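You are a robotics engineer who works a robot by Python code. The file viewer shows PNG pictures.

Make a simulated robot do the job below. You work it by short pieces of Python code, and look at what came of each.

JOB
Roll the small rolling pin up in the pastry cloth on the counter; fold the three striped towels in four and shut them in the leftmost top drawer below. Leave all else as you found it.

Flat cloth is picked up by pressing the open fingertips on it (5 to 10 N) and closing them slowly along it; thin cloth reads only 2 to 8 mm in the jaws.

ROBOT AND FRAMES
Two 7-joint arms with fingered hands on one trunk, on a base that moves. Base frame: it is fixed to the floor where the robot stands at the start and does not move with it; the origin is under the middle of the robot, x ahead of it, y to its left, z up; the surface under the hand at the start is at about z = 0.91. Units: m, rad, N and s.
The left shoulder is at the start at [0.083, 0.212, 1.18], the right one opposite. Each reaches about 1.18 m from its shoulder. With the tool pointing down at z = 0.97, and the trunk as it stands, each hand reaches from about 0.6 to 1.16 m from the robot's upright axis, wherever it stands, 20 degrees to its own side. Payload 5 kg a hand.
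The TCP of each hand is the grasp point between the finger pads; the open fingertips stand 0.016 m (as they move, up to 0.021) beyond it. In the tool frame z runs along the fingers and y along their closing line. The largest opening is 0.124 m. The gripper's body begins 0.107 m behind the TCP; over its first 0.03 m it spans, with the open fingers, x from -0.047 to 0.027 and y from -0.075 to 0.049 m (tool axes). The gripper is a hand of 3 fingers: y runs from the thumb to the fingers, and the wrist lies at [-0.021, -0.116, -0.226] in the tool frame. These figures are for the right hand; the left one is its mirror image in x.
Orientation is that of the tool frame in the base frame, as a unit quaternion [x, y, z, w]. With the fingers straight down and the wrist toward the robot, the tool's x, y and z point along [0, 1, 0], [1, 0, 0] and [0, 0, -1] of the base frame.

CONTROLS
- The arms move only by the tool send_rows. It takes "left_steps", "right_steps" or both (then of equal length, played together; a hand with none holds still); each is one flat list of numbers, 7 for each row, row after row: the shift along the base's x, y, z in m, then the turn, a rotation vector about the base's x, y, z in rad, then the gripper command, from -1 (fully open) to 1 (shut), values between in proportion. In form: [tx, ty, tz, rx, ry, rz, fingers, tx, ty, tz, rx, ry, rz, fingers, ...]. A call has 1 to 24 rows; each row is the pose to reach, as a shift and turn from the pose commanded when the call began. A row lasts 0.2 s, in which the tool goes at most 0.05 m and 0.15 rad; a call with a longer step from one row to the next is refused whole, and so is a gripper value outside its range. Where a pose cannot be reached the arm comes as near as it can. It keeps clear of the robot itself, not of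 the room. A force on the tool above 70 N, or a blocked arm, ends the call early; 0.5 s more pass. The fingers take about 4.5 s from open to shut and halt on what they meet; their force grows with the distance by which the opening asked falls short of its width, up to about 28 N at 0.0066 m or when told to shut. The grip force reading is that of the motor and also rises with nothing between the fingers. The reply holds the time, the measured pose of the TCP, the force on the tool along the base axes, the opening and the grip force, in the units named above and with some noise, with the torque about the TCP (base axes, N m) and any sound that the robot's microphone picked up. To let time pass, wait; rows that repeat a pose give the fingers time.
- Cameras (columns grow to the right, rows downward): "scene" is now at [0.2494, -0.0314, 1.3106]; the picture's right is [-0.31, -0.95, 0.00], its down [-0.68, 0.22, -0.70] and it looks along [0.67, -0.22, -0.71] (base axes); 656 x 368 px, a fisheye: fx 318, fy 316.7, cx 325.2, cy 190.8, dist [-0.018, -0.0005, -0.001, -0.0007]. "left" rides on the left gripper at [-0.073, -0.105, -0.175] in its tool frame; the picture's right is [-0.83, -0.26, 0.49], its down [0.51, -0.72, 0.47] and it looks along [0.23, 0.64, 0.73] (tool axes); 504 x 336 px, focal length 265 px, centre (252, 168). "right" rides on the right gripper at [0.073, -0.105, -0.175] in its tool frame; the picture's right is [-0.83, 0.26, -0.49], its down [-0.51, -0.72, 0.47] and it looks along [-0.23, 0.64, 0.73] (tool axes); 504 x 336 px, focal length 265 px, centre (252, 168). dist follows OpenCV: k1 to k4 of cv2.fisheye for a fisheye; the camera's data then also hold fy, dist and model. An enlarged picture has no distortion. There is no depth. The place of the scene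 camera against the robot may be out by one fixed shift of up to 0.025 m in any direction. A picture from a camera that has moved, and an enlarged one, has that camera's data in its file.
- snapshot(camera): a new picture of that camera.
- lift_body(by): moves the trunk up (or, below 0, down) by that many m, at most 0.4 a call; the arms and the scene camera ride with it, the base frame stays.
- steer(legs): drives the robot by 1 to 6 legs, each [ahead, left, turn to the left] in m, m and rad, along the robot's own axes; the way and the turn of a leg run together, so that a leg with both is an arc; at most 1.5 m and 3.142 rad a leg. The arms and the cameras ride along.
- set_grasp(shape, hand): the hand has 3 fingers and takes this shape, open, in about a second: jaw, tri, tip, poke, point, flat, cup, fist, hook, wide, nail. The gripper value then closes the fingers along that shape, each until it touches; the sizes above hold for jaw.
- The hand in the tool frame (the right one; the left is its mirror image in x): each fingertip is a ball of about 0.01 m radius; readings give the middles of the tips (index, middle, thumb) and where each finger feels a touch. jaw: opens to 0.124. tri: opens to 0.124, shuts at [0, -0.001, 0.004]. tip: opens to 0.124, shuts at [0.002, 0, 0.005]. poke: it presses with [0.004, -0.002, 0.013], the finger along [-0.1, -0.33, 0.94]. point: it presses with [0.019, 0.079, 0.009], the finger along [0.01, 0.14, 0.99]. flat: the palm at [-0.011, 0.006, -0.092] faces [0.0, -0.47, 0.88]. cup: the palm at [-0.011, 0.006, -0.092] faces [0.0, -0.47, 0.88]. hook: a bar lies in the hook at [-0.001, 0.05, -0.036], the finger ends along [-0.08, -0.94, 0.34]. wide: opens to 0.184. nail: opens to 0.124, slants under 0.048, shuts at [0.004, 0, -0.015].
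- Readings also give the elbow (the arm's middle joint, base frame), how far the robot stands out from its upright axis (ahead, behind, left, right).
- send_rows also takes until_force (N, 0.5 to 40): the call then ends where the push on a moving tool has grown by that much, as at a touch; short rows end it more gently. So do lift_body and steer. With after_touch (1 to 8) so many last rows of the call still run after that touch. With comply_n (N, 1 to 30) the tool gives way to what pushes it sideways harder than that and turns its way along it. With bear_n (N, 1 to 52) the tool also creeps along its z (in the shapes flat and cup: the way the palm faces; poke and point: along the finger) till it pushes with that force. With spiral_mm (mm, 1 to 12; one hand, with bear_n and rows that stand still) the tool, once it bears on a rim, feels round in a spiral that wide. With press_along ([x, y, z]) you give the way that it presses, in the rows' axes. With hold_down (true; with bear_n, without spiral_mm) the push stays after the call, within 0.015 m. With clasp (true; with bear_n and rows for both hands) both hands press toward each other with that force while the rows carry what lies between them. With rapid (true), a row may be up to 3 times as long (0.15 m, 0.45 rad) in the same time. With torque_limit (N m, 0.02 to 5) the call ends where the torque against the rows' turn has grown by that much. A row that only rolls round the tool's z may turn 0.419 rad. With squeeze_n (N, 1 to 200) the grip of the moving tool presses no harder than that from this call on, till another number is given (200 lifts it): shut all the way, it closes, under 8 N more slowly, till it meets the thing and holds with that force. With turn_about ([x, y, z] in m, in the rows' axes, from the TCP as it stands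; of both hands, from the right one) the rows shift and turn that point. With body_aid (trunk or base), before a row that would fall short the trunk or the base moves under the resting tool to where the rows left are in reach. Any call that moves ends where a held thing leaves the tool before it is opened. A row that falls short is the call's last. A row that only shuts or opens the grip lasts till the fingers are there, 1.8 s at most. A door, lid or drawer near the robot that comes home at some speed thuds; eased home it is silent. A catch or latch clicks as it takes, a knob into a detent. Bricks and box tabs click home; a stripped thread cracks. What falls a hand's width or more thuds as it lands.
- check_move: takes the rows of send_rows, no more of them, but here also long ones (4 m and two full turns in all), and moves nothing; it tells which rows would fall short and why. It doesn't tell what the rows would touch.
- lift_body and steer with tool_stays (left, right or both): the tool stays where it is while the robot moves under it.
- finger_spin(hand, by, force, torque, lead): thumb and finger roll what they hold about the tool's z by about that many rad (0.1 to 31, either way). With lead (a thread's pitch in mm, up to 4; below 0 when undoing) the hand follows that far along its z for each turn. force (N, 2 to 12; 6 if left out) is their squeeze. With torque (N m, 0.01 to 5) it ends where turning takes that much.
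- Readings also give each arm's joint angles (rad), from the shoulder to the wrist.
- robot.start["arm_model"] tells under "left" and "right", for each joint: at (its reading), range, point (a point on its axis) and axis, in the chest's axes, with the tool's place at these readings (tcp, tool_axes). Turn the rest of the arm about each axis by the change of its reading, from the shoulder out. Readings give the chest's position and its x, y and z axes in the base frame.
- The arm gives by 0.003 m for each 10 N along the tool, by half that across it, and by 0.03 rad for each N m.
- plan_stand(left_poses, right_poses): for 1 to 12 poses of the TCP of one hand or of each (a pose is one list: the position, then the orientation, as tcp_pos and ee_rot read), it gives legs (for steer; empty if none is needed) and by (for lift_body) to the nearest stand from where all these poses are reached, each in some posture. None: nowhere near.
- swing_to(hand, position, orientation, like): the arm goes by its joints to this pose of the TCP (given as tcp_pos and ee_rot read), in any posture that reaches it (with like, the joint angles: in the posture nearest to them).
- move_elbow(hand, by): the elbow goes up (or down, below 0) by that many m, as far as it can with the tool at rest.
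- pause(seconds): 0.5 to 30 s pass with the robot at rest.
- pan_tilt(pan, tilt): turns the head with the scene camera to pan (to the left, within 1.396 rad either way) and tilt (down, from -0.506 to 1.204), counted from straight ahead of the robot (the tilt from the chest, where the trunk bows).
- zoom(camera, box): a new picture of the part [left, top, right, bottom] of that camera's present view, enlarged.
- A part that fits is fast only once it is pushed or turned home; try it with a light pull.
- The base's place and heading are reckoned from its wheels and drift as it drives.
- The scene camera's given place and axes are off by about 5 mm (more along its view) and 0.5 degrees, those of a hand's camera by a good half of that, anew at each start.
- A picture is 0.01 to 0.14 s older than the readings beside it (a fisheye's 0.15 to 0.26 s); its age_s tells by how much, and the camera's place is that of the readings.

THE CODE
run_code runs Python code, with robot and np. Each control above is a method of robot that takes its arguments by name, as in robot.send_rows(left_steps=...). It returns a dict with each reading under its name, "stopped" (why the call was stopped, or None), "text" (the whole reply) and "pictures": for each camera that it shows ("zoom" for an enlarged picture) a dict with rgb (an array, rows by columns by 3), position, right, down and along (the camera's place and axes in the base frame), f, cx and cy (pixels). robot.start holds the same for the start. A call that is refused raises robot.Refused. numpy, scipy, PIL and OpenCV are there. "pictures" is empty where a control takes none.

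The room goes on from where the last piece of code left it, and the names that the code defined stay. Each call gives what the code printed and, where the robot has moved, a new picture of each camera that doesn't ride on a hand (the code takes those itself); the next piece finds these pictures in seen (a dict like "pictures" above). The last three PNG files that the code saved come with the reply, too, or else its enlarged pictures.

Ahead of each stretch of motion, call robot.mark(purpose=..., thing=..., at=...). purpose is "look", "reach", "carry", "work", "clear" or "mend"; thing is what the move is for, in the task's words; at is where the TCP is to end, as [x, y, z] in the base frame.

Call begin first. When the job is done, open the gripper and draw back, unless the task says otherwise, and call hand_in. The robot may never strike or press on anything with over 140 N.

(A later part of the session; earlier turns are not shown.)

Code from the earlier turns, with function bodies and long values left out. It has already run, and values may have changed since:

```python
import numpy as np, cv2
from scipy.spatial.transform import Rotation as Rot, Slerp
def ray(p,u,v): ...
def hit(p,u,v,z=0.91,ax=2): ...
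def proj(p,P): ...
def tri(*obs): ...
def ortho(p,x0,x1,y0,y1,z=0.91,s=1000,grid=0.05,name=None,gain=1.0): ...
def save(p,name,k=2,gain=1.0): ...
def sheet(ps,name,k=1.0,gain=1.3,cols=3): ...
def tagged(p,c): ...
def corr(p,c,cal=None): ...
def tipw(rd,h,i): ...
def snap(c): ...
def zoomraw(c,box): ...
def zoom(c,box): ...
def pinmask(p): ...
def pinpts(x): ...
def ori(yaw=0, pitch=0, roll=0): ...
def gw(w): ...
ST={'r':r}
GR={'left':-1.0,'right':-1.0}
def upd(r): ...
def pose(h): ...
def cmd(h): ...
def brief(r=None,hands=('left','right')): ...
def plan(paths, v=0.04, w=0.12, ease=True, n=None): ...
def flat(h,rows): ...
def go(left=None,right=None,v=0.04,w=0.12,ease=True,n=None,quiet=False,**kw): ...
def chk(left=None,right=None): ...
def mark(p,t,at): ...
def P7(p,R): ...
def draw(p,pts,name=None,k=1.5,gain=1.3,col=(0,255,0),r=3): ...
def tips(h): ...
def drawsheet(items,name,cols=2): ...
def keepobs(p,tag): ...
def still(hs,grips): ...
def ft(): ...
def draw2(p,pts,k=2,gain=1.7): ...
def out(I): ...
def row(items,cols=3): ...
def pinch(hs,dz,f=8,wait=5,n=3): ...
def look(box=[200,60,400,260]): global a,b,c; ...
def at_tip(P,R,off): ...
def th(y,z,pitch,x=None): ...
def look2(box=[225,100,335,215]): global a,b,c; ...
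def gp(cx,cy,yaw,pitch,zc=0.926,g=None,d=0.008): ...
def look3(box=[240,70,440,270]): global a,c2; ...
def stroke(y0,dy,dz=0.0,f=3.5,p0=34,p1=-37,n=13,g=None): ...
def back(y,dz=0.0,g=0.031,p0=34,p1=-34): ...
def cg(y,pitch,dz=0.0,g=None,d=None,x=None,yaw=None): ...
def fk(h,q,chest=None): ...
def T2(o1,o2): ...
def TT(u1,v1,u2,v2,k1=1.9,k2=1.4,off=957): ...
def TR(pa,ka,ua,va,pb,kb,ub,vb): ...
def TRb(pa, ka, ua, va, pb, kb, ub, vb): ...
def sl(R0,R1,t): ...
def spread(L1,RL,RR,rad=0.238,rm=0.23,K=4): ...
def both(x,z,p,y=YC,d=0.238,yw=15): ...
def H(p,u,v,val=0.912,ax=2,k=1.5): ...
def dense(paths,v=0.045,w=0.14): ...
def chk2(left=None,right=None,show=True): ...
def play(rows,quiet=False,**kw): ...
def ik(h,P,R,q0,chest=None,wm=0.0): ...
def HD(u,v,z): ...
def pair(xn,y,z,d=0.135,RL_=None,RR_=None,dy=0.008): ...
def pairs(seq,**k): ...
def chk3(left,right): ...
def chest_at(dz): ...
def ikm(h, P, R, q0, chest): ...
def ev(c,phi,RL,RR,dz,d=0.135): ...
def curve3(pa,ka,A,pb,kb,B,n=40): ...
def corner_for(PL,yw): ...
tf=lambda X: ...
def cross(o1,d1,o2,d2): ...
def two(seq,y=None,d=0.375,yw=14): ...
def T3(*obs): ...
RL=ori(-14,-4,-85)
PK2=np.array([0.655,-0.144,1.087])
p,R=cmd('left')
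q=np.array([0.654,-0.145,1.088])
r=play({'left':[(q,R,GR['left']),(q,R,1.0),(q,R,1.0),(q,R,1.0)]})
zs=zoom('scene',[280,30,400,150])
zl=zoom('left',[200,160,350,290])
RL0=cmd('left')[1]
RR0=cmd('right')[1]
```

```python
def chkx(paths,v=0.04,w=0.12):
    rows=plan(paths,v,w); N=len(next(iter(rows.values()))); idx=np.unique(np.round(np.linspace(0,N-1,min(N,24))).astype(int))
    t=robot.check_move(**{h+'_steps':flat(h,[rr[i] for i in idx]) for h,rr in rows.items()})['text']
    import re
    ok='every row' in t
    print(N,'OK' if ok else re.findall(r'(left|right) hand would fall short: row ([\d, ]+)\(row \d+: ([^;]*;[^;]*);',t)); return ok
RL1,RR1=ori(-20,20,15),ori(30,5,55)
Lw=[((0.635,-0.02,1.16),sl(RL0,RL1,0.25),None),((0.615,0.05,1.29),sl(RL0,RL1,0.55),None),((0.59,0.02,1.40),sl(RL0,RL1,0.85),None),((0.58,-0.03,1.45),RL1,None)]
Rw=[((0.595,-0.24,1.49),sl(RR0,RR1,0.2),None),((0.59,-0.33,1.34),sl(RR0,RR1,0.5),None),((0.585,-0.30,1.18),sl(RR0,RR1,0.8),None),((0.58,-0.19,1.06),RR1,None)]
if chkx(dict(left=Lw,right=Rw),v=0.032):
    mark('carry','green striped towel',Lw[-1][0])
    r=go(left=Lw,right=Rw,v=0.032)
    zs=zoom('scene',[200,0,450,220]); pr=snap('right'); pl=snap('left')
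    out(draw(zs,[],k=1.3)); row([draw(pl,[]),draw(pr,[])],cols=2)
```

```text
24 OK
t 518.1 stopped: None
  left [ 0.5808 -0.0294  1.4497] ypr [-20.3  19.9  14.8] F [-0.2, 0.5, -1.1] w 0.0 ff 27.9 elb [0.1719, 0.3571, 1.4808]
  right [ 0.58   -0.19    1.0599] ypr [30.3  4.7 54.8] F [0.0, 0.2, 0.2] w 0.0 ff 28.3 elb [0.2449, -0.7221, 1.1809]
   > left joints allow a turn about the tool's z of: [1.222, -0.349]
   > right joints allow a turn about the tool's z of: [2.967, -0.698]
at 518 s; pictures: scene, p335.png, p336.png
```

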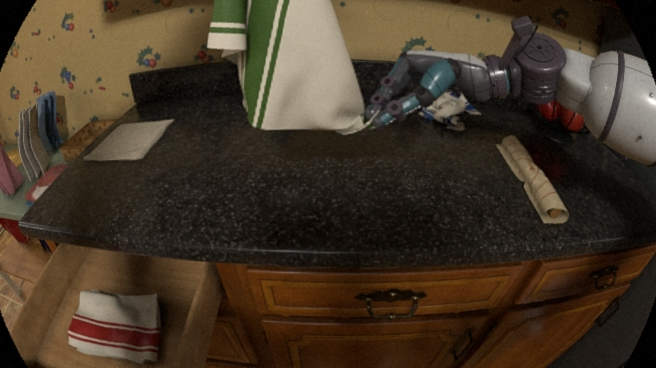

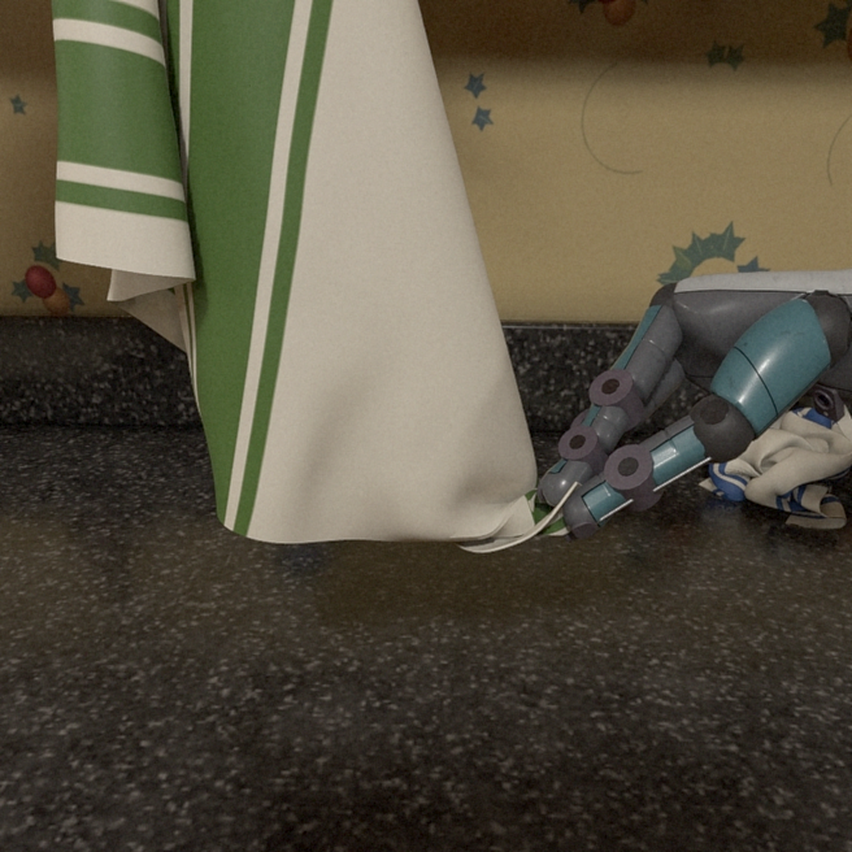

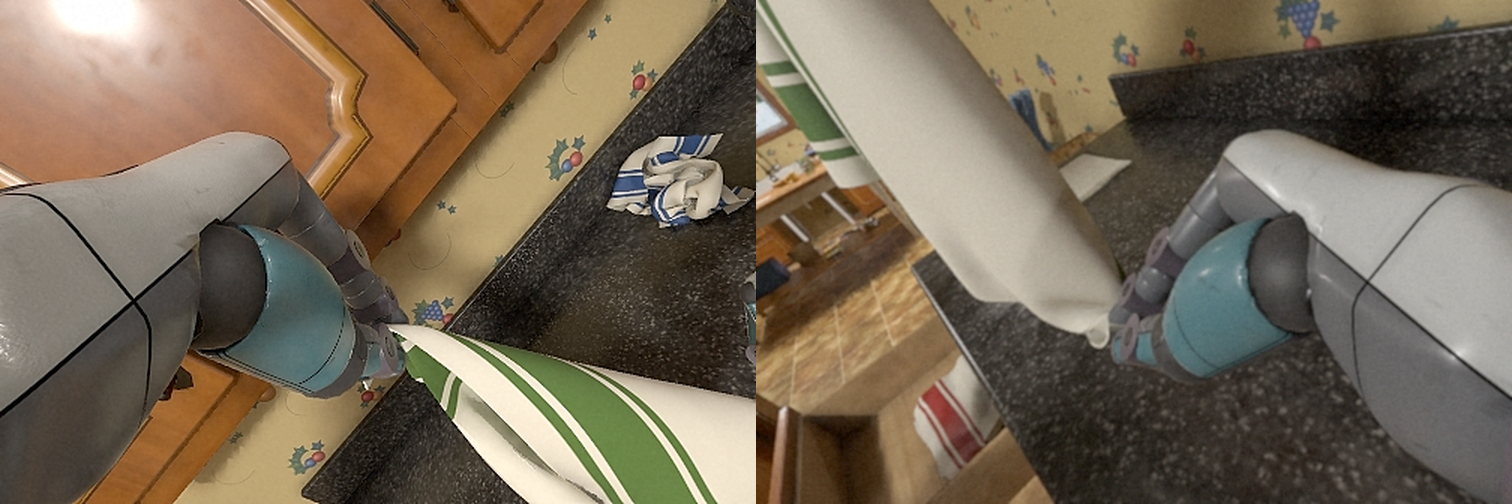

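```python
p,R=cmd('right')
PR=np.array([0.57,-0.25,1.085]); RR=ori(20,0,68)
Lw=[((0.58,-0.05,1.455),ori(-85,22,15),None)]
Rw=[(PR,RR,gw(0.034))]
if chkx(dict(left=Lw,right=Rw),w=0.09):
    mark('clear','green striped towel',PR)
    r=play({'right':[(p,R,gw(0.04))]*2},quiet=True)
    mark('work','green striped towel',Lw[-1][0])
    r=go(left=Lw,right=Rw,w=0.09)
    r=upd(robot.pause(seconds=3))
    zs=zoom('scene',[200,0,450,220]); pr=snap('right'); pl=snap('left')
    out(draw(zs,[],k=1.3)); row([draw(pl,[]),draw(pr,[])],cols=2)
```

```text
15 OK
t 526.6 stopped: None
  left [ 0.5807 -0.0496  1.4548] ypr [-85.2  22.1  14.8] F [-0.3, 0.0, -1.0] w 0.0 ff 27.6 elb [0.292, 0.4032, 1.353]
  right [ 0.5698 -0.2499  1.0847] ypr [20.2  0.  67.4] F [-0.1, 0.5, -0.2] w 0.0342 ff 0.0 elb [0.179, -0.7569, 1.1589]
   > left joints allow a turn about the tool's z of: [0.524, -1.92]
   > right joints allow a turn about the tool's z of: [2.793, -0.349]
at 530 s; pictures: scene, p337.png, p338.png
```

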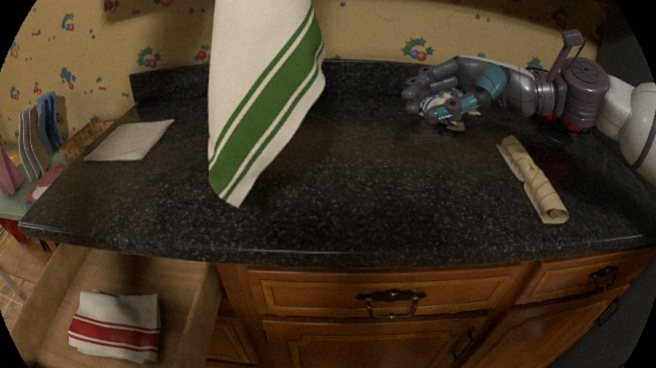

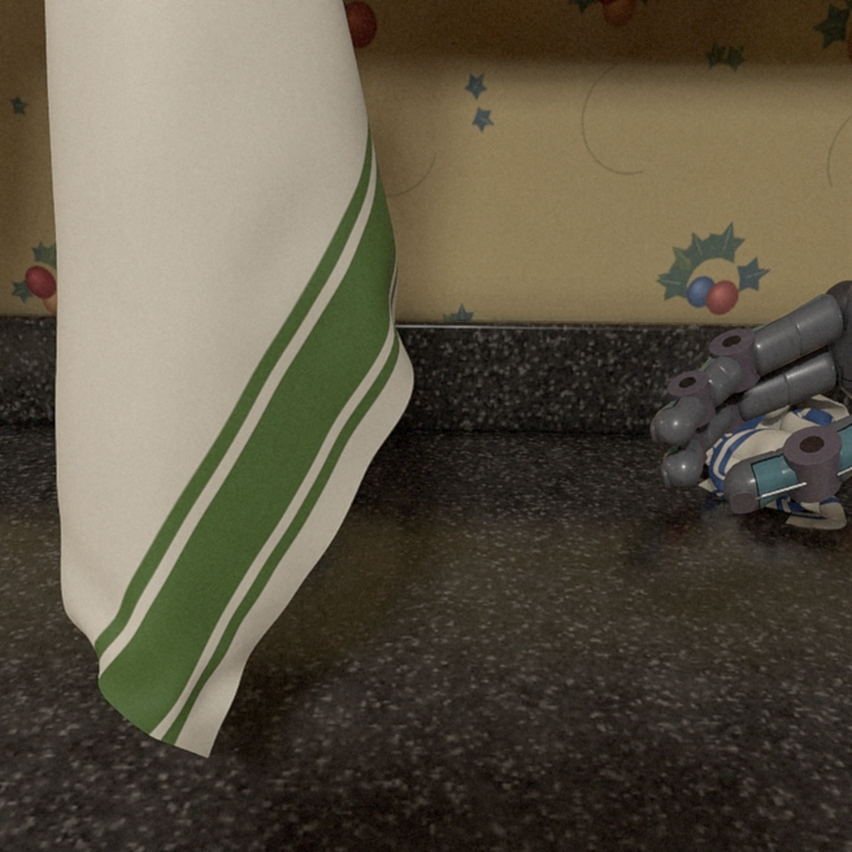

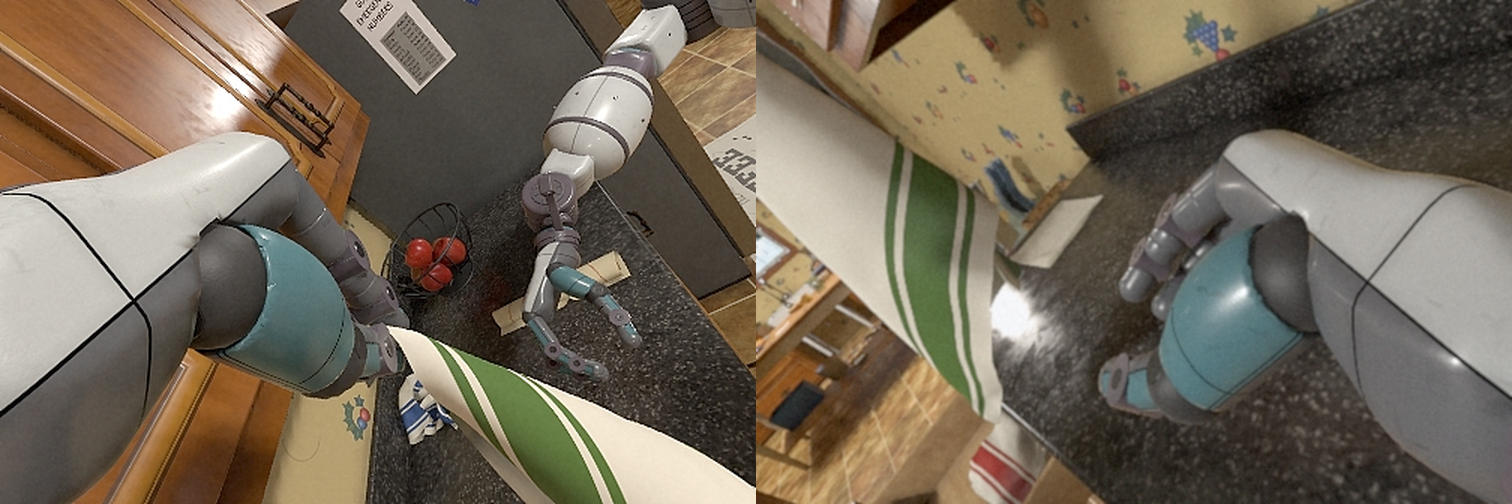

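```python
r=upd(robot.pause(seconds=3))
zs=zoom('scene',[170,0,400,230]); zr=zoom('right',[60,80,260,280]); pl=snap('left')
out(draw(zs,[],k=1.1)); row([draw(zr,[],k=1.6),draw(pl,[])],cols=2)
```

```text
at 536 s; pictures: scene, p339.png, p340.png
```

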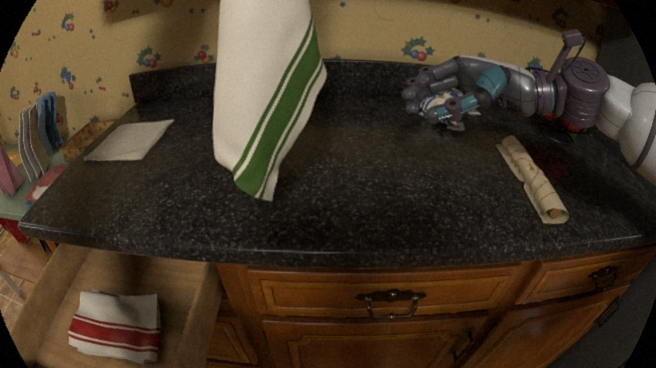

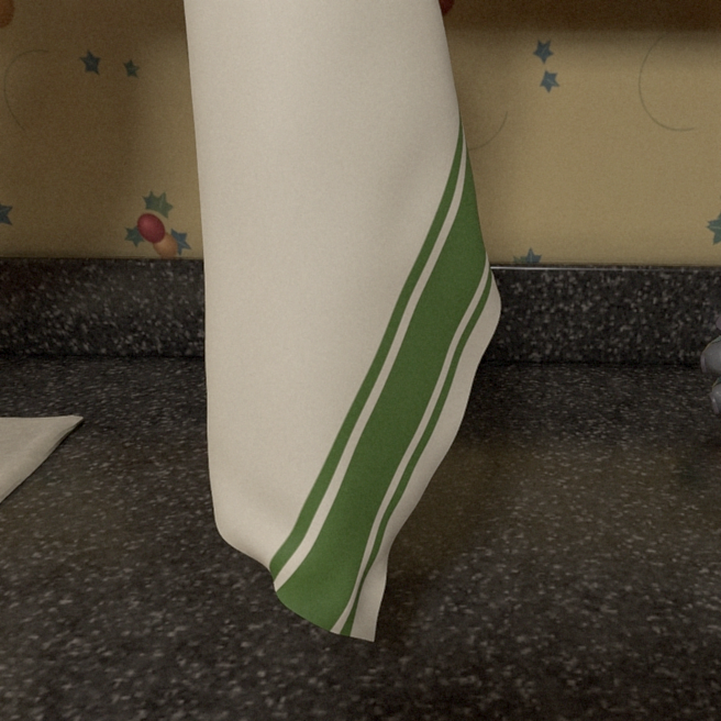

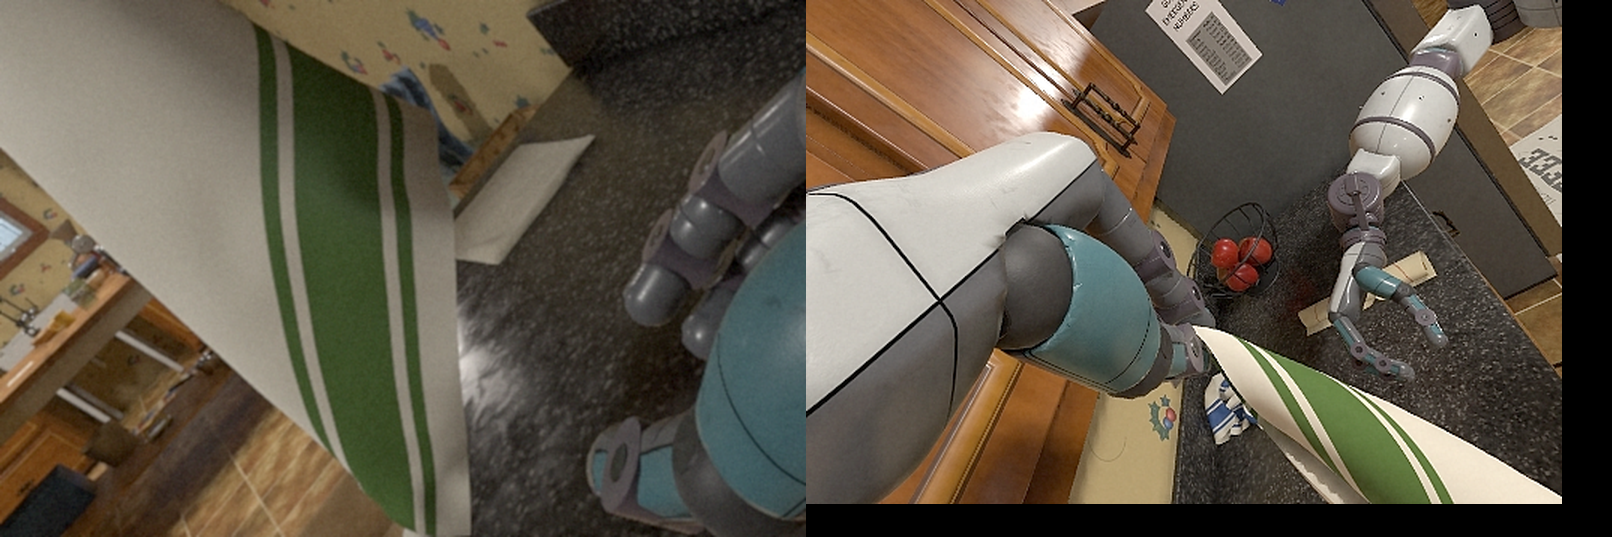

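```python
PR=np.array([0.67,-0.20,1.085]); RR=ori(55,0,64)
for yw in (-112,-106):
    Lw=[((0.56,-0.06,1.46),ori(yw,22,15),None)]; Rw=[(PR,RR,None)]
    ok=chkx(dict(left=Lw,right=Rw),w=0.06)
    if ok: break
if ok:
    mark('reach','green striped towel',PR)
    r=go(left=Lw,right=Rw,w=0.06)
    r=upd(robot.pause(seconds=4))
    zs=zoom('scene',[170,0,400,230]); pr=snap('right')
    row([draw(zs,[],k=1.1),draw(pr,[],k=1.7)],cols=2)
```

```text
12 OK
t 542.5 stopped: None
  left [ 0.5603 -0.0597  1.4596] ypr [-112.    22.    14.9] F [-0.2, -0.1, -1.0] w 0.0 ff 27.9 elb [0.3449, 0.3559, 1.336]
  right [ 0.6694 -0.2002  1.0852] ypr [55.  -0.  63.9] F [-0.4, 0.5, -0.1] w 0.0342 ff 0.0 elb [0.3792, -0.6101, 1.141]
   > left joints allow a turn about the tool's z of: [0.0, -2.269]
   > right joints allow a turn about the tool's z of: [1.396, -0.698]
at 547 s; pictures: scene, p341.png
```

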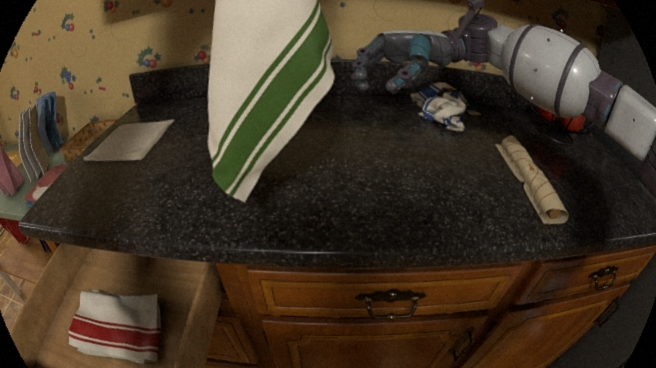

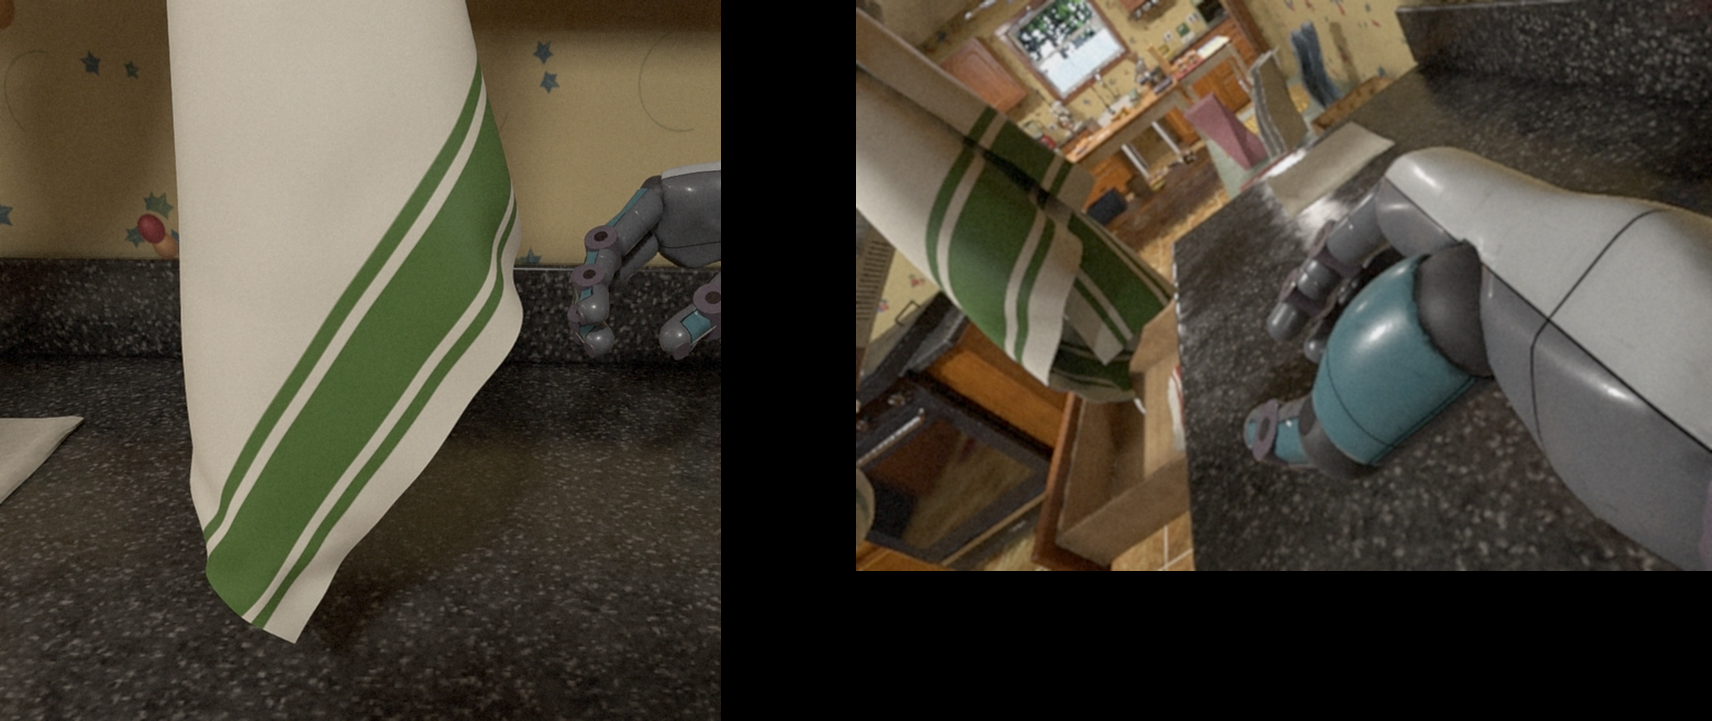

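```python
r=upd(robot.pause(seconds=5))
zs=zoom('scene',[170,0,400,230]); zr=zoom('right',[50,80,230,260]); 
row([draw(zs,[],k=1.1),draw(zr,[],k=2.0,gain=1.7)],cols=2); print(zr['rgb'].shape, zr['position'])
```

```text
(336, 504, 3) [ 0.7104 -0.3571  1.2278]
at 555 s; pictures: scene
```

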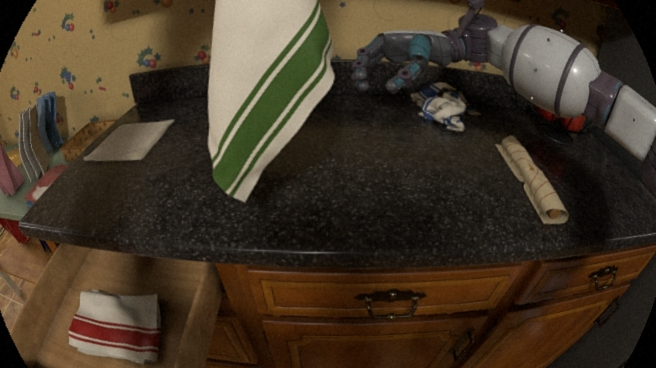

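```python
zr=zoom('right',[70,110,210,260]); pr=snap('right'); pl=snap('left')
out(draw(zr,[],k=2.5,gain=1.8)); out(draw(pl,[],k=1.5))
```

```text
at 558 s; pictures: p343.png, p344.png
```

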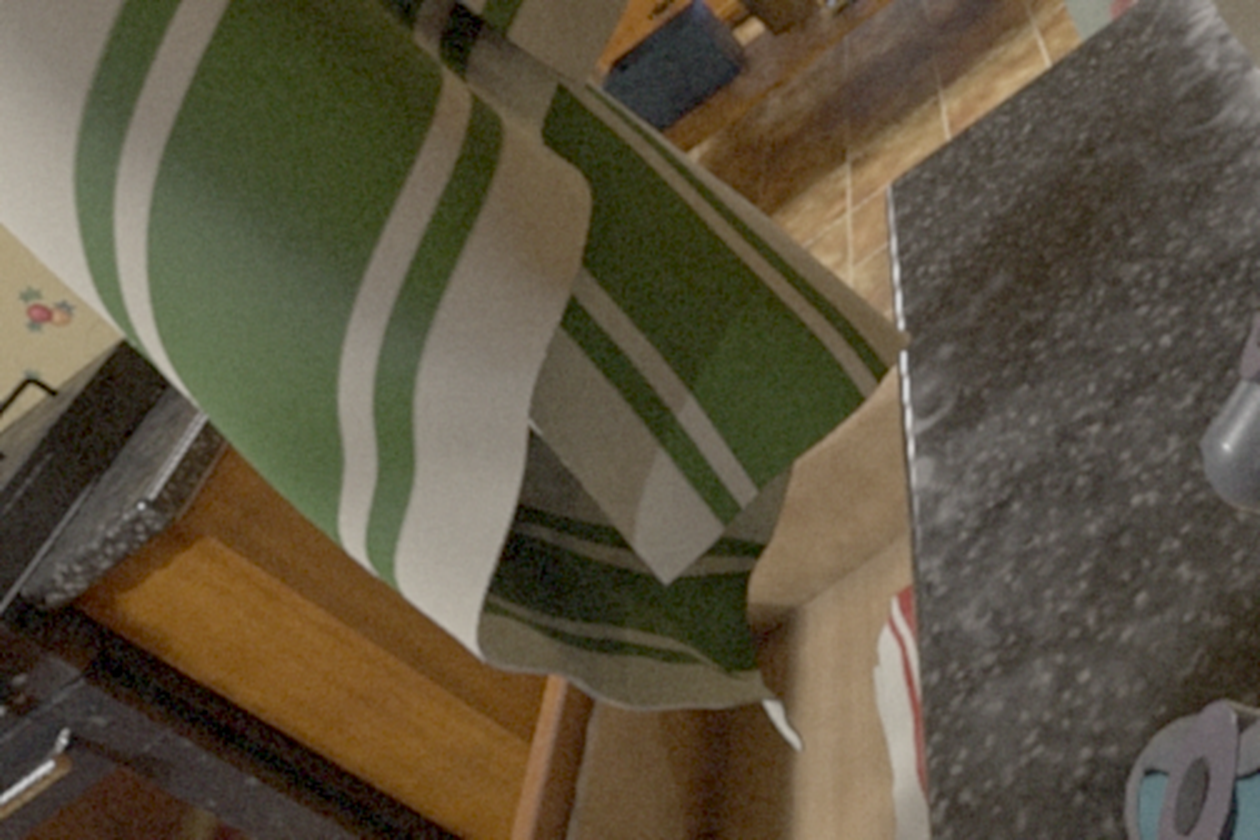

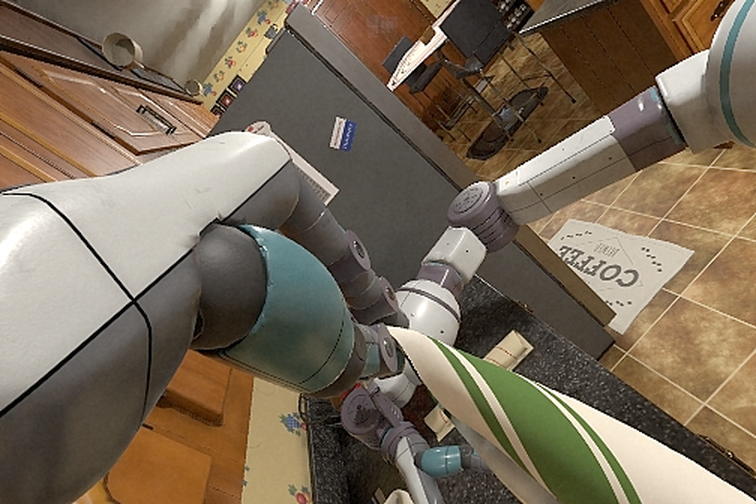

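```python
def ray(p,u,v,k):
    o=np.array(p['position']); X=H(p,u,v,o[2]-0.2 ,2,k); d=X-o; return o,d/np.linalg.norm(d)
def onsphere(p,u,v,k,C,rad):
    o,d=ray(p,u,v,k); ts=np.linspace(0.05,0.6,1101); X=o+ts[:,None]*d; e=np.linalg.norm(X-C,axis=1)-rad
    i=np.where(np.sign(e[1:])!=np.sign(e[:-1]))[0]; return [np.round(X[j],4) for j in i]
C=pose('left')[0]; zrA=zr
for rad in (0.38,0.39,0.395,0.40):
    print(rad,'K4',onsphere(zr,668,583,2.5,C,rad),'stripe',onsphere(zr,724,527,2.5,C,rad),'wide end',onsphere(zr,866,399,2.5,C,np.hypot(rad,0.04)))
print('K1 ray',[onsphere(zr,802,750,2.5,C,rad) for rad in (0.47,0.48)])
zs=zoom('scene',[170,0,400,230])
print('K1',TR(zs,1.1,296,643,zr,2.5,802,750), np.linalg.norm(TR(zs,1.1,296,643,zr,2.5,802,750)[0]-C))
c=curve3(zr,2.5,[(802,750),(765,700),(640,710),(560,675),(485,660),(490,580),(528,440),(560,320)],zs,1.1,[(296,643),(322,595),(350,548),(400,490),(460,410),(515,345),(522,315),(515,270)])
```

```text
Traceback (most recent call last):
  File "code199", line 4, in onsphere
    o,d=ray(p,u,v,k); ts=np.linspace(0.05,0.6,1101); X=o+ts[:,None]*d; e=np.linalg.norm(X-C,axis=1)-rad
        ~~~^^^^^^^^^
  File "code199", line 2, in ray
    o=np.array(p['position']); X=H(p,u,v,o[2]-0.2 ,2,k); d=X-o; return o,d/np.linalg.norm(d)
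                                 ~^^^^^^^^^^^^^^^^^^^^^
  File "code89", line 1, in H
    def H(p,u,v,val=0.912,ax=2,k=1.5): return np.round(hit(p,(u+.5)/k-.5,(v+.5)/k-.5,val,ax),4)
                                                       ~~~^^^^^^^^^^^^^^^^^^^^^^^^^^^^^^^^^^
  File "code2", line 18, in hit
    d=ray(p,u,v); o=np.array(p['position']); return o+d*(z-o[ax])/d[ax]
TypeError: ray() missing 1 required positional argument: 'k'
at 558 s; pictures: none, as the robot has not moved
```

```python
import linecache
src=''.join(linecache.getlines('code2')); print(src[:2500])
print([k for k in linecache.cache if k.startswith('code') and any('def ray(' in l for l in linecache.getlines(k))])
```

```text
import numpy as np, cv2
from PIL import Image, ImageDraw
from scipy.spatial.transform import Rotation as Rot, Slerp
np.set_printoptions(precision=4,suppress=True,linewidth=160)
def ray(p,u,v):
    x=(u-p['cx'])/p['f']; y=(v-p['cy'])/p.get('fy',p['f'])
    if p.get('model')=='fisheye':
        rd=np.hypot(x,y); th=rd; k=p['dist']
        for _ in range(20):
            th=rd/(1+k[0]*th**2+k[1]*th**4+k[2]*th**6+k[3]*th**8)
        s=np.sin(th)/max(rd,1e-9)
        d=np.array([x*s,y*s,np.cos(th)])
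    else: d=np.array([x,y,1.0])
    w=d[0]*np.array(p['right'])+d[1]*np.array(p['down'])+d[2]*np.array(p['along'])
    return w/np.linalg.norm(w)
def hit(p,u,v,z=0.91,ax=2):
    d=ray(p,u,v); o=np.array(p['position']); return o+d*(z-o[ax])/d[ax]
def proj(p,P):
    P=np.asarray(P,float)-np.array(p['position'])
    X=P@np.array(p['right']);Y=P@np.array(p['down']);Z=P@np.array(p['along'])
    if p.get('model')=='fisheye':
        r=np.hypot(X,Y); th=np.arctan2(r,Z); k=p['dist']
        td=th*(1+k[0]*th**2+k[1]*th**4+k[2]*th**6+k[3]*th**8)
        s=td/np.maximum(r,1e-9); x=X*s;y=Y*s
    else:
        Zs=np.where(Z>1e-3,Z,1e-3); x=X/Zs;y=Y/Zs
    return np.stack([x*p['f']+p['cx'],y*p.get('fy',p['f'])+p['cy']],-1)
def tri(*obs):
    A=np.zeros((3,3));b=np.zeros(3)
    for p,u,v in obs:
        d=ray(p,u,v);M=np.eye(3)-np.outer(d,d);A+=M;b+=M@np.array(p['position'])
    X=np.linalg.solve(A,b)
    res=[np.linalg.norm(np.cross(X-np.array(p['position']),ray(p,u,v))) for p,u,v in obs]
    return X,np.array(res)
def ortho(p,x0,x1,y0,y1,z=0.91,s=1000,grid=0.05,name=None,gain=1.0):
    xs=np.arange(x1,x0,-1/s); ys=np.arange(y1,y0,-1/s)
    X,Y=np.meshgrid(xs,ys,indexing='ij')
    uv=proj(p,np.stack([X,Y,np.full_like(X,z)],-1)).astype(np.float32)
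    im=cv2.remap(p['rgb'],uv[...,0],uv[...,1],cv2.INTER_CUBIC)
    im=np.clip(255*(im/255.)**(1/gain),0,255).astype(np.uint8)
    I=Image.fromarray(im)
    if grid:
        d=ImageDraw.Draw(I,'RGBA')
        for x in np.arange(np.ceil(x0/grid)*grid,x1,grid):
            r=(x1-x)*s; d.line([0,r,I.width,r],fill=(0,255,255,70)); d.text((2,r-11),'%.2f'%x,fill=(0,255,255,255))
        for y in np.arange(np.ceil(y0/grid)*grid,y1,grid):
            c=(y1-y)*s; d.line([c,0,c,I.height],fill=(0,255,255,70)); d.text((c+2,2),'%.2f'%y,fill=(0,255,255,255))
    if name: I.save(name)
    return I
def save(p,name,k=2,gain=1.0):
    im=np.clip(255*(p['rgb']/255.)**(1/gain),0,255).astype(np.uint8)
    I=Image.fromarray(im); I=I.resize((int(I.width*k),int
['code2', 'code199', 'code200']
at 558 s; pictures: none, as the robot has not moved
```

```python
exec(''.join(linecache.getlines('code2')[4:15]),globals())
def onsphere(p,u,v,k,C,rad):
    o=np.array(p['position']); d=ray(p,(u+.5)/k-.5,(v+.5)/k-.5); ts=np.linspace(0.05,0.7,1301); X=o+ts[:,None]*d; e=np.linalg.norm(X-C,axis=1)-rad
    i=np.where(np.sign(e[1:])!=np.sign(e[:-1]))[0]; return [np.round(X[j],4) for j in i]
C=pose('left')[0]; zrA=zr
for rad in (0.38,0.39,0.395,0.40):
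    print(rad,'K4',onsphere(zr,668,583,2.5,C,rad),'stripe',onsphere(zr,724,527,2.5,C,rad),'wide end',onsphere(zr,866,399,2.5,C,np.hypot(rad,0.04)))
zs=zoom('scene',[170,0,400,230])
X=TR(zs,1.1,296,643,zr,2.5,802,750); print('K1',X, np.linalg.norm(X[0]-C))
c=curve3(zr,2.5,[(802,750),(765,700),(640,710),(560,675),(485,660),(490,580),(528,440),(560,320)],zs,1.1,[(296,643),(322,595),(350,548),(400,490),(460,410),(515,345),(522,315),(515,270)])
```

```text
Traceback (most recent call last):
  File "code201", line 7, in <module>
    print(rad,'K4',onsphere(zr,668,583,2.5,C,rad),'stripe',onsphere(zr,724,527,2.5,C,rad),'wide end',onsphere(zr,866,399,2.5,C,np.hypot(rad,0.04)))
                   ~~~~~~~~^^^^^^^^^^^^^^^^^^^^^^
  File "code201", line 3, in onsphere
    o=np.array(p['position']); d=ray(p,(u+.5)/k-.5,(v+.5)/k-.5); ts=np.linspace(0.05,0.7,1301); X=o+ts[:,None]*d; e=np.linalg.norm(X-C,axis=1)-rad
                                                                                                    ~~~~~~~~~~^~
TypeError: unsupported operand type(s) for *: 'float' and 'NoneType'
at 558 s; pictures: none, as the robot has not moved
```

```python
exec(src[src.index('def ray('):src.index('def hit(')],globals())
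for rad in (0.38,0.39,0.395,0.40):
    print(rad,'K4',onsphere(zr,668,583,2.5,C,rad),'stripe',onsphere(zr,724,527,2.5,C,rad),'wide end',onsphere(zr,866,399,2.5,C,np.hypot(rad,0.04)))
zs=zoom('scene',[170,0,400,230])
X=TR(zs,1.1,296,643,zr,2.5,802,750); print('K1',X, np.linalg.norm(X[0]-C))
c=curve3(zr,2.5,[(802,750),(765,700),(640,710),(560,675),(485,660),(490,580),(528,440),(560,320)],zs,1.1,[(296,643),(322,595),(350,548),(400,490),(460,410),(515,345),(522,315),(515,270)])
```

```text
0.38 K4 [array([ 0.6845, -0.3139,  1.2058]), array([ 0.5371, -0.0672,  1.0804])] stripe [array([ 0.6868, -0.3127,  1.2056]), array([ 0.5523, -0.0596,  1.0797])] wide end [array([ 0.6938, -0.3132,  1.2066]), array([ 0.5941, -0.0482,  1.0792])]
0.39 K4 [array([ 0.5263, -0.0491,  1.0712])] stripe [array([ 0.5425, -0.041 ,  1.0704])] wide end [array([ 0.5867, -0.0286,  1.0698])]
0.395 K4 [array([ 0.5214, -0.0409,  1.067 ])] stripe [array([ 0.5379, -0.0325,  1.0662])] wide end [array([ 0.5831, -0.0192,  1.0652])]
0.4 K4 [array([ 0.5167, -0.033 ,  1.063 ])] stripe [array([ 0.5337, -0.0245,  1.0622])] wide end [array([ 0.5799, -0.0107,  1.0611])]
K1 (array([ 0.4904, -0.011 ,  0.9859]), array([0.0047, 0.0047])) 0.4812146714305373
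(802, 750) [ 0.4904 -0.011   0.9859] [0.0047 0.0047]
(765, 700) [ 0.4988 -0.0203  1.009 ] [0.0003 0.0003]
(640, 710) [ 0.4834 -0.0343  1.038 ] [0.0001 0.0001]
(560, 675) [ 0.5067 -0.0733  1.0808] [0.0001 0.0001]
(485, 660) [ 0.5134 -0.0921  1.1038] [0.0003 0.0003]
(490, 580) [ 0.547  -0.1181  1.1285] [0.0006 0.0006]
(528, 440) [ 0.5714 -0.1164  1.1429] [0.0011 0.0011]
(560, 320) [ 0.5885 -0.1137  1.1494] [0.0072 0.0072]
at 561 s; pictures: 869_zoom.png
```

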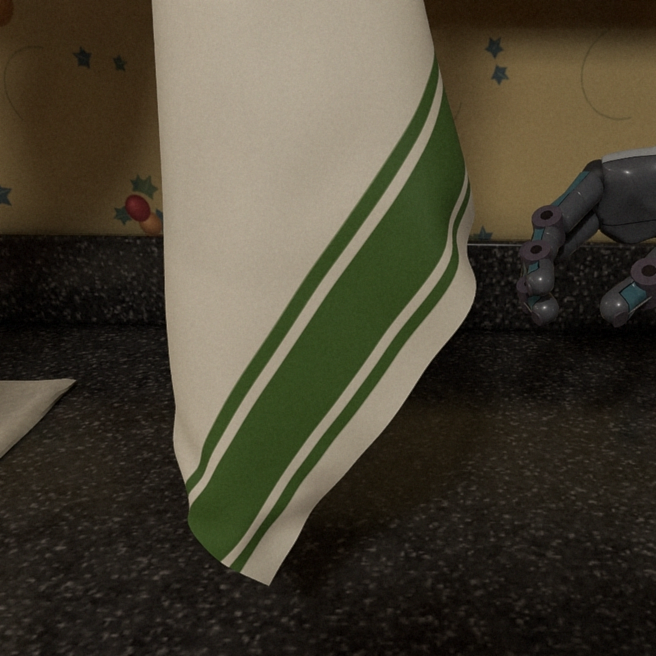

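```python
C0,RC0=pose('left'); K4a=onsphere(zrA,668,583,2.5,C0,0.393)[-1]; print(K4a)
def conemap(X,C1,dyaw): return np.array(C1)+Rot.from_euler('z',dyaw,degrees=True).apply(np.array(X)-C0)
for dy,C1 in [(40,(0.62,-0.07,1.50)),(50,(0.62,-0.07,1.50)),(30,(0.63,-0.07,1.50))]:
  K=conemap(K4a,C1,dy); print(dy,K)
  for phi,roll in [(55,100),(55,110),(45,105)]:
    Rr=ori(phi+dy-90,0,roll); P=K+Rr.apply([0,0,0.012])+[0,0,0.015]
    print('  ',phi,roll,end=' ')
    chkx(dict(left=[(C1,ori(-112+dy,22,15),None)]*2,right=[(P-Rr.apply([0,0,0.08]),Rr,None),(P,Rr,None)]))
```

```text
[ 0.5235 -0.0444  1.0688]
40 [ 0.5819 -0.0824  1.1093]
   55 100 13 [('right', '7, 8, 9, 10, 11, 12, 13 ', 'joint 1, 5 at its end (1 is at the shoulder); short by 0.011 m and 0.122 rad')]
   55 110 14 [('right', '6, 7, 8, 9, 10, 11, 12, 13, 14 ', 'joint 1, 5 at its end (1 is at the shoulder); short by 0.01 m and 0.122 rad')]
   45 105 15 [('right', '7, 8, 9, 10, 11, 12, 13, 14, 15 ', 'joint 1, 5 at its end (1 is at the shoulder); short by 0.01 m and 0.122 rad')]
50 [ 0.5847 -0.0888  1.1093]
   55 100 12 [('right', '6, 7, 8, 9, 10, 11, 12 ', 'joint 1, 5 at its end (1 is at the shoulder); short by 0.006 m and 0.07 rad')]
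   55 110 13 [('right', '6, 7, 8, 9, 10, 11, 12, 13 ', 'joint 1, 5 at its end (1 is at the shoulder); short by 0.012 m and 0.157 rad')]
   45 105 13 [('right', '6, 7, 8, 9, 10, 11, 12, 13 ', 'joint 1, 5 at its end (1 is at the shoulder); short by 0.01 m and 0.122 rad')]
30 [ 0.5904 -0.0756  1.1093]
   55 100 14 [('left', '8 ', 'joint 2 at its end (1 is at the shoulder); short by 0.008 m and 0.052 rad'), ('right', '8, 9, 10, 11, 12 ', 'joint 1, 5 at its end (1 is at the shoulder); short by 0.009 m and 0.14 rad')]
   55 110 15 [('left', '6, 7, 8, 9 ', 'joint 2 at its end (1 is at the shoulder); short by 0.003 m and 0.017 rad'), ('right', '6, 7, 8, 9, 10, 11, 12, 13, 14, 15 ', 'joint 1, 5 at its end (1 is at the shoulder); short by 0.005 m and 0.07 rad')]
   45 105 16 [('left', '7, 8, 10 ', 'joint 2 at its end (1 is at the shoulder); short by 0.008 m and 0.035 rad'), ('right', '7, 8, 9, 10, 11, 12 ', 'joint 1, 5 at its end (1 is at the shoulder); short by 0.004 m and 0.07 rad')]
at 565 s; pictures: scene
```

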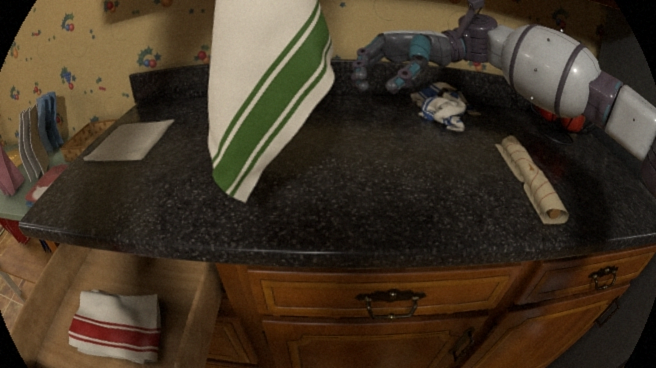

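```python
B=np.array([-0.086,-0.098,0]); q0=np.array(ST['r']['right_joint angles']); ch=chest_at(-0.067)
for P in [(0.60,-0.09,1.12),(0.65,-0.09,1.12),(0.60,-0.09,1.18),(0.65,-0.12,1.18),(0.62,-0.02,1.15)]:
    for yaw in (0,15,30):
        s=''
        for pit,roll in [(0,80),(0,90),(0,100),(15,90),(15,100),(-15,90)]:
            q,e,m,j,el=ikm('right',np.array(P)-B,ori(yaw,pit,roll),q0,ch); s+=' | %d,%d e%.3f m%.2f j%d j6 %.2f'%(pit,roll,e,m,j,q[5])
        print(P,yaw,s)
```

```text
(0.6, -0.09, 1.12) 0  | 0,80 e0.000 m0.29 j4 j6 0.29 | 0,90 e0.000 m0.29 j4 j6 0.31 | 0,100 e0.000 m0.30 j4 j6 0.41 | 15,90 e0.000 m0.32 j4 j6 0.38 | 15,100 e0.000 m0.34 j1 j6 0.56 | -15,90 e0.000 m0.24 j1 j6 -0.29
(0.6, -0.09, 1.12) 15  | 0,80 e0.000 m0.34 j1 j6 -0.19 | 0,90 e0.000 m0.03 j1 j6 -0.17 | 0,100 e0.027 m0.00 j1 j6 -0.11 | 15,90 e0.029 m0.00 j1 j6 -0.16 | 15,100 e0.069 m0.00 j1 j6 -0.14 | -15,90 e0.000 m0.32 j1 j6 -0.21
(0.6, -0.09, 1.12) 30  | 0,80 e0.000 m0.13 j1 j6 -0.57 | 0,90 e0.000 m0.00 j1 j6 -0.53 | 0,100 e0.039 m0.00 j1 j6 -0.49 | 15,90 e0.040 m0.00 j1 j6 -0.53 | 15,100 e0.081 m0.00 j1 j6 -0.52 | -15,90 e0.000 m0.13 j1 j6 -0.59
(0.65, -0.09, 1.12) 0  | 0,80 e0.000 m0.33 j2 j6 0.20 | 0,90 e0.000 m0.34 j5 j6 0.22 | 0,100 e0.000 m0.33 j1 j6 0.37 | 15,90 e0.000 m0.34 j1 j6 0.35 | 15,100 e0.000 m0.34 j1 j6 0.55 | -15,90 e0.000 m0.30 j1 j6 -0.21
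(0.65, -0.09, 1.12) 15  | 0,80 e0.000 m0.27 j1 j6 -0.27 | 0,90 e0.000 m0.01 j1 j6 -0.25 | 0,100 e0.027 m0.00 j1 j6 -0.19 | 15,90 e0.029 m0.00 j1 j6 -0.24 | 15,100 e0.069 m0.00 j1 j6 -0.23 | -15,90 e0.000 m0.26 j1 j6 -0.29
(0.65, -0.09, 1.12) 30  | 0,80 e0.000 m0.12 j1 j6 -0.64 | 0,90 e0.000 m0.00 j1 j6 -0.61 | 0,100 e0.038 m0.00 j1 j6 -0.57 | 15,90 e0.038 m0.00 j1 j6 -0.62 | 15,100 e0.079 m0.00 j1 j6 -0.62 | -15,90 e0.000 m0.12 j1 j6 -0.66
(0.6, -0.09, 1.18) 0  | 0,80 e0.000 m0.31 j4 j6 -0.35 | 0,90 e0.000 m0.30 j4 j6 0.30 | 0,100 e0.000 m0.29 j4 j6 0.33 | 15,90 e0.000 m0.32 j4 j6 0.28 | 15,100 e0.000 m0.34 j1 j6 0.45 | -15,90 e0.000 m0.30 j4 j6 -0.34
(0.6, -0.09, 1.18) 15  | 0,80 e0.000 m0.35 j5 j6 -0.22 | 0,90 e0.000 m0.19 j1 j6 -0.18 | 0,100 e0.005 m0.00 j5 j6 -0.13 | 15,90 e0.007 m0.00 j1 j6 -0.17 | 15,100 e0.047 m0.00 j1 j6 -0.15 | -15,90 e0.000 m0.34 j5 j6 -0.25
(0.6, -0.09, 1.18) 30  | 0,80 e0.000 m0.20 j1 j6 -0.60 | 0,90 e0.000 m0.03 j1 j6 -0.56 | 0,100 e0.019 m0.00 j1 j6 -0.49 | 15,90 e0.021 m0.00 j1 j6 -0.54 | 15,100 e0.061 m0.00 j1 j6 -0.52 | -15,90 e0.000 m0.20 j1 j6 -0.62
(0.65, -0.12, 1.18) 0  | 0,80 e0.000 m0.34 j1 j6 -0.27 | 0,90 e0.000 m0.34 j5 j6 0.13 | 0,100 e0.000 m0.33 j1 j6 0.23 | 15,90 e0.000 m0.33 j1 j6 0.20 | 15,100 e0.000 m0.34 j1 j6 0.41 | -15,90 e0.000 m0.34 j1 j6 -0.26
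(0.65, -0.12, 1.18) 15  | 0,80 e0.000 m0.34 j1 j6 -0.36 | 0,90 e0.000 m0.11 j1 j6 -0.31 | 0,100 e0.010 m0.00 j5 j6 -0.25 | 15,90 e0.011 m0.00 j1 j6 -0.30 | 15,100 e0.051 m0.00 j1 j6 -0.28 | -15,90 e0.000 m0.33 j1 j6 -0.38
(0.65, -0.12, 1.18) 30  | 0,80 e0.000 m0.17 j1 j6 -0.72 | 0,90 e0.000 m0.02 j1 j6 -0.68 | 0,100 e0.022 m0.00 j1 j6 -0.63 | 15,90 e0.023 m0.00 j1 j6 -0.67 | 15,100 e0.063 m0.00 j1 j6 -0.67 | -15,90 e0.000 m0.17 j1 j6 -0.74
(0.62, -0.02, 1.15) 0  | 0,80 e0.000 m0.13 j2 j6 0.38 | 0,90 e0.000 m0.23 j2 j6 0.44 | 0,100 e0.000 m0.28 j2 j6 0.46 | 15,90 e0.000 m0.29 j2 j6 0.41 | 15,100 e0.000 m0.26 j2 j6 0.55 | -15,90 e0.000 m0.22 j1 j6 -0.42
(0.62, -0.02, 1.15) 15  | 0,80 e0.000 m0.28 j2 j6 -0.09 | 0,90 e0.000 m0.21 j1 j6 -0.07 | 0,100 e0.007 m0.00 j1 j6 -0.04 | 15,90 e0.008 m0.00 j5 j6 -0.08 | 15,100 e0.048 m0.00 j1 j6 -0.07 | -15,90 e0.000 m0.28 j2 j6 -0.12
(0.62, -0.02, 1.15) 30  | 0,80 e0.000 m0.20 j1 j6 -0.50 | 0,90 e0.000 m0.03 j1 j6 -0.47 | 0,100 e0.019 m0.00 j1 j6 -0.41 | 15,90 e0.020 m0.00 j1 j6 -0.46 | 15,100 e0.060 m0.00 j1 j6 -0.46 | -15,90 e0.000 m0.19 j1 j6 -0.52
at 565 s; pictures: none, as the robot has not moved
```

```python
C1=np.array([0.605,-0.075,1.50]); DY=20
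RLh=ori(-112+DY,22,15)
RR=ori(15,-5,85)
G=conemap((0.536,-0.037,1.085),C1,DY); Pre=conemap((0.556,-0.135,1.088),C1,DY)
print(conemap(K4a,C1,DY),G,Pre)
chkx(dict(left=[(C1,RLh,None)],right=[(Pre,RR,None)]),w=0.07)
chkx(dict(left=[(C1,RLh,None)]*2,right=[(Pre,RR,None),(G,ori(8,-5,85),None)]),w=0.07)
```

```text
[ 0.565  -0.0736  1.1093] [ 0.5742 -0.0624  1.1255] [ 0.6265 -0.1476  1.1285]
14 OK
17 [('left', '7, 8, 9, 10, 11, 12 ', 'joint 2 at its end (1 is at the shoulder); short by 0.006 m and 0.035 rad')]
at 565 s; pictures: scene
```

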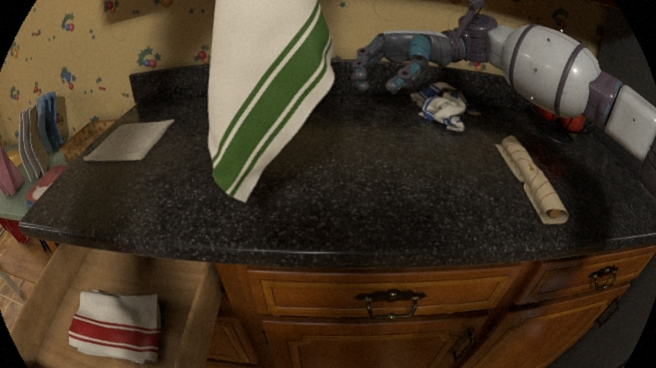

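```python
C1=np.array([0.595,-0.06,1.49]); DY=22
RLh=ori(-112+DY,22,15)
Mid=np.array([0.645,-0.165,1.11]); RM=ori(36,-4,78)
if chkx(dict(left=[(C1,RLh,None)],right=[(Mid,RM,None)]),w=0.04):
    mark('reach','green striped towel',Mid)
    r=go(left=[(C1,RLh,None)],right=[(Mid,RM,None)],w=0.04)
    r=upd(robot.pause(seconds=6))
    pr=snap('right'); K=conemap(K4a,pose('left')[0],DY); print(K)
    u,v=proj(pr,K); zr=zoom('right',[int(u-70),int(v-60),int(u+70),int(v+60)]); zs=zoom('scene',[170,0,400,230])
    row([draw(zs,[K,conemap((0.4904,-0.011,0.9859),C1,DY)],k=1.0),draw(pr,[K],k=1.7)],cols=2); out(draw(zr,[K],k=2.5,gain=1.8))
```

```text
13 OK
t 567.9 stopped: None
  left [ 0.5955 -0.0597  1.4901] ypr [-90.1  22.   14.9] F [-0.4, -0.1, -0.7] w 0.0 ff 28.3 elb [0.3139, 0.3639, 1.368]
  right [ 0.6444 -0.1652  1.1109] ypr [36.2 -4.1 78.1] F [-0.1, 0.6, 0.0] w 0.0342 ff 0.0 elb [0.325, -0.67, 1.1261]
   > left joints allow a turn about the tool's z of: [0.175, -1.745]
   > right joints allow a turn about the tool's z of: [1.745, -0.175]
[ 0.5553 -0.0597  1.0991]
at 574 s; pictures: scene, p345.png, p346.png
```

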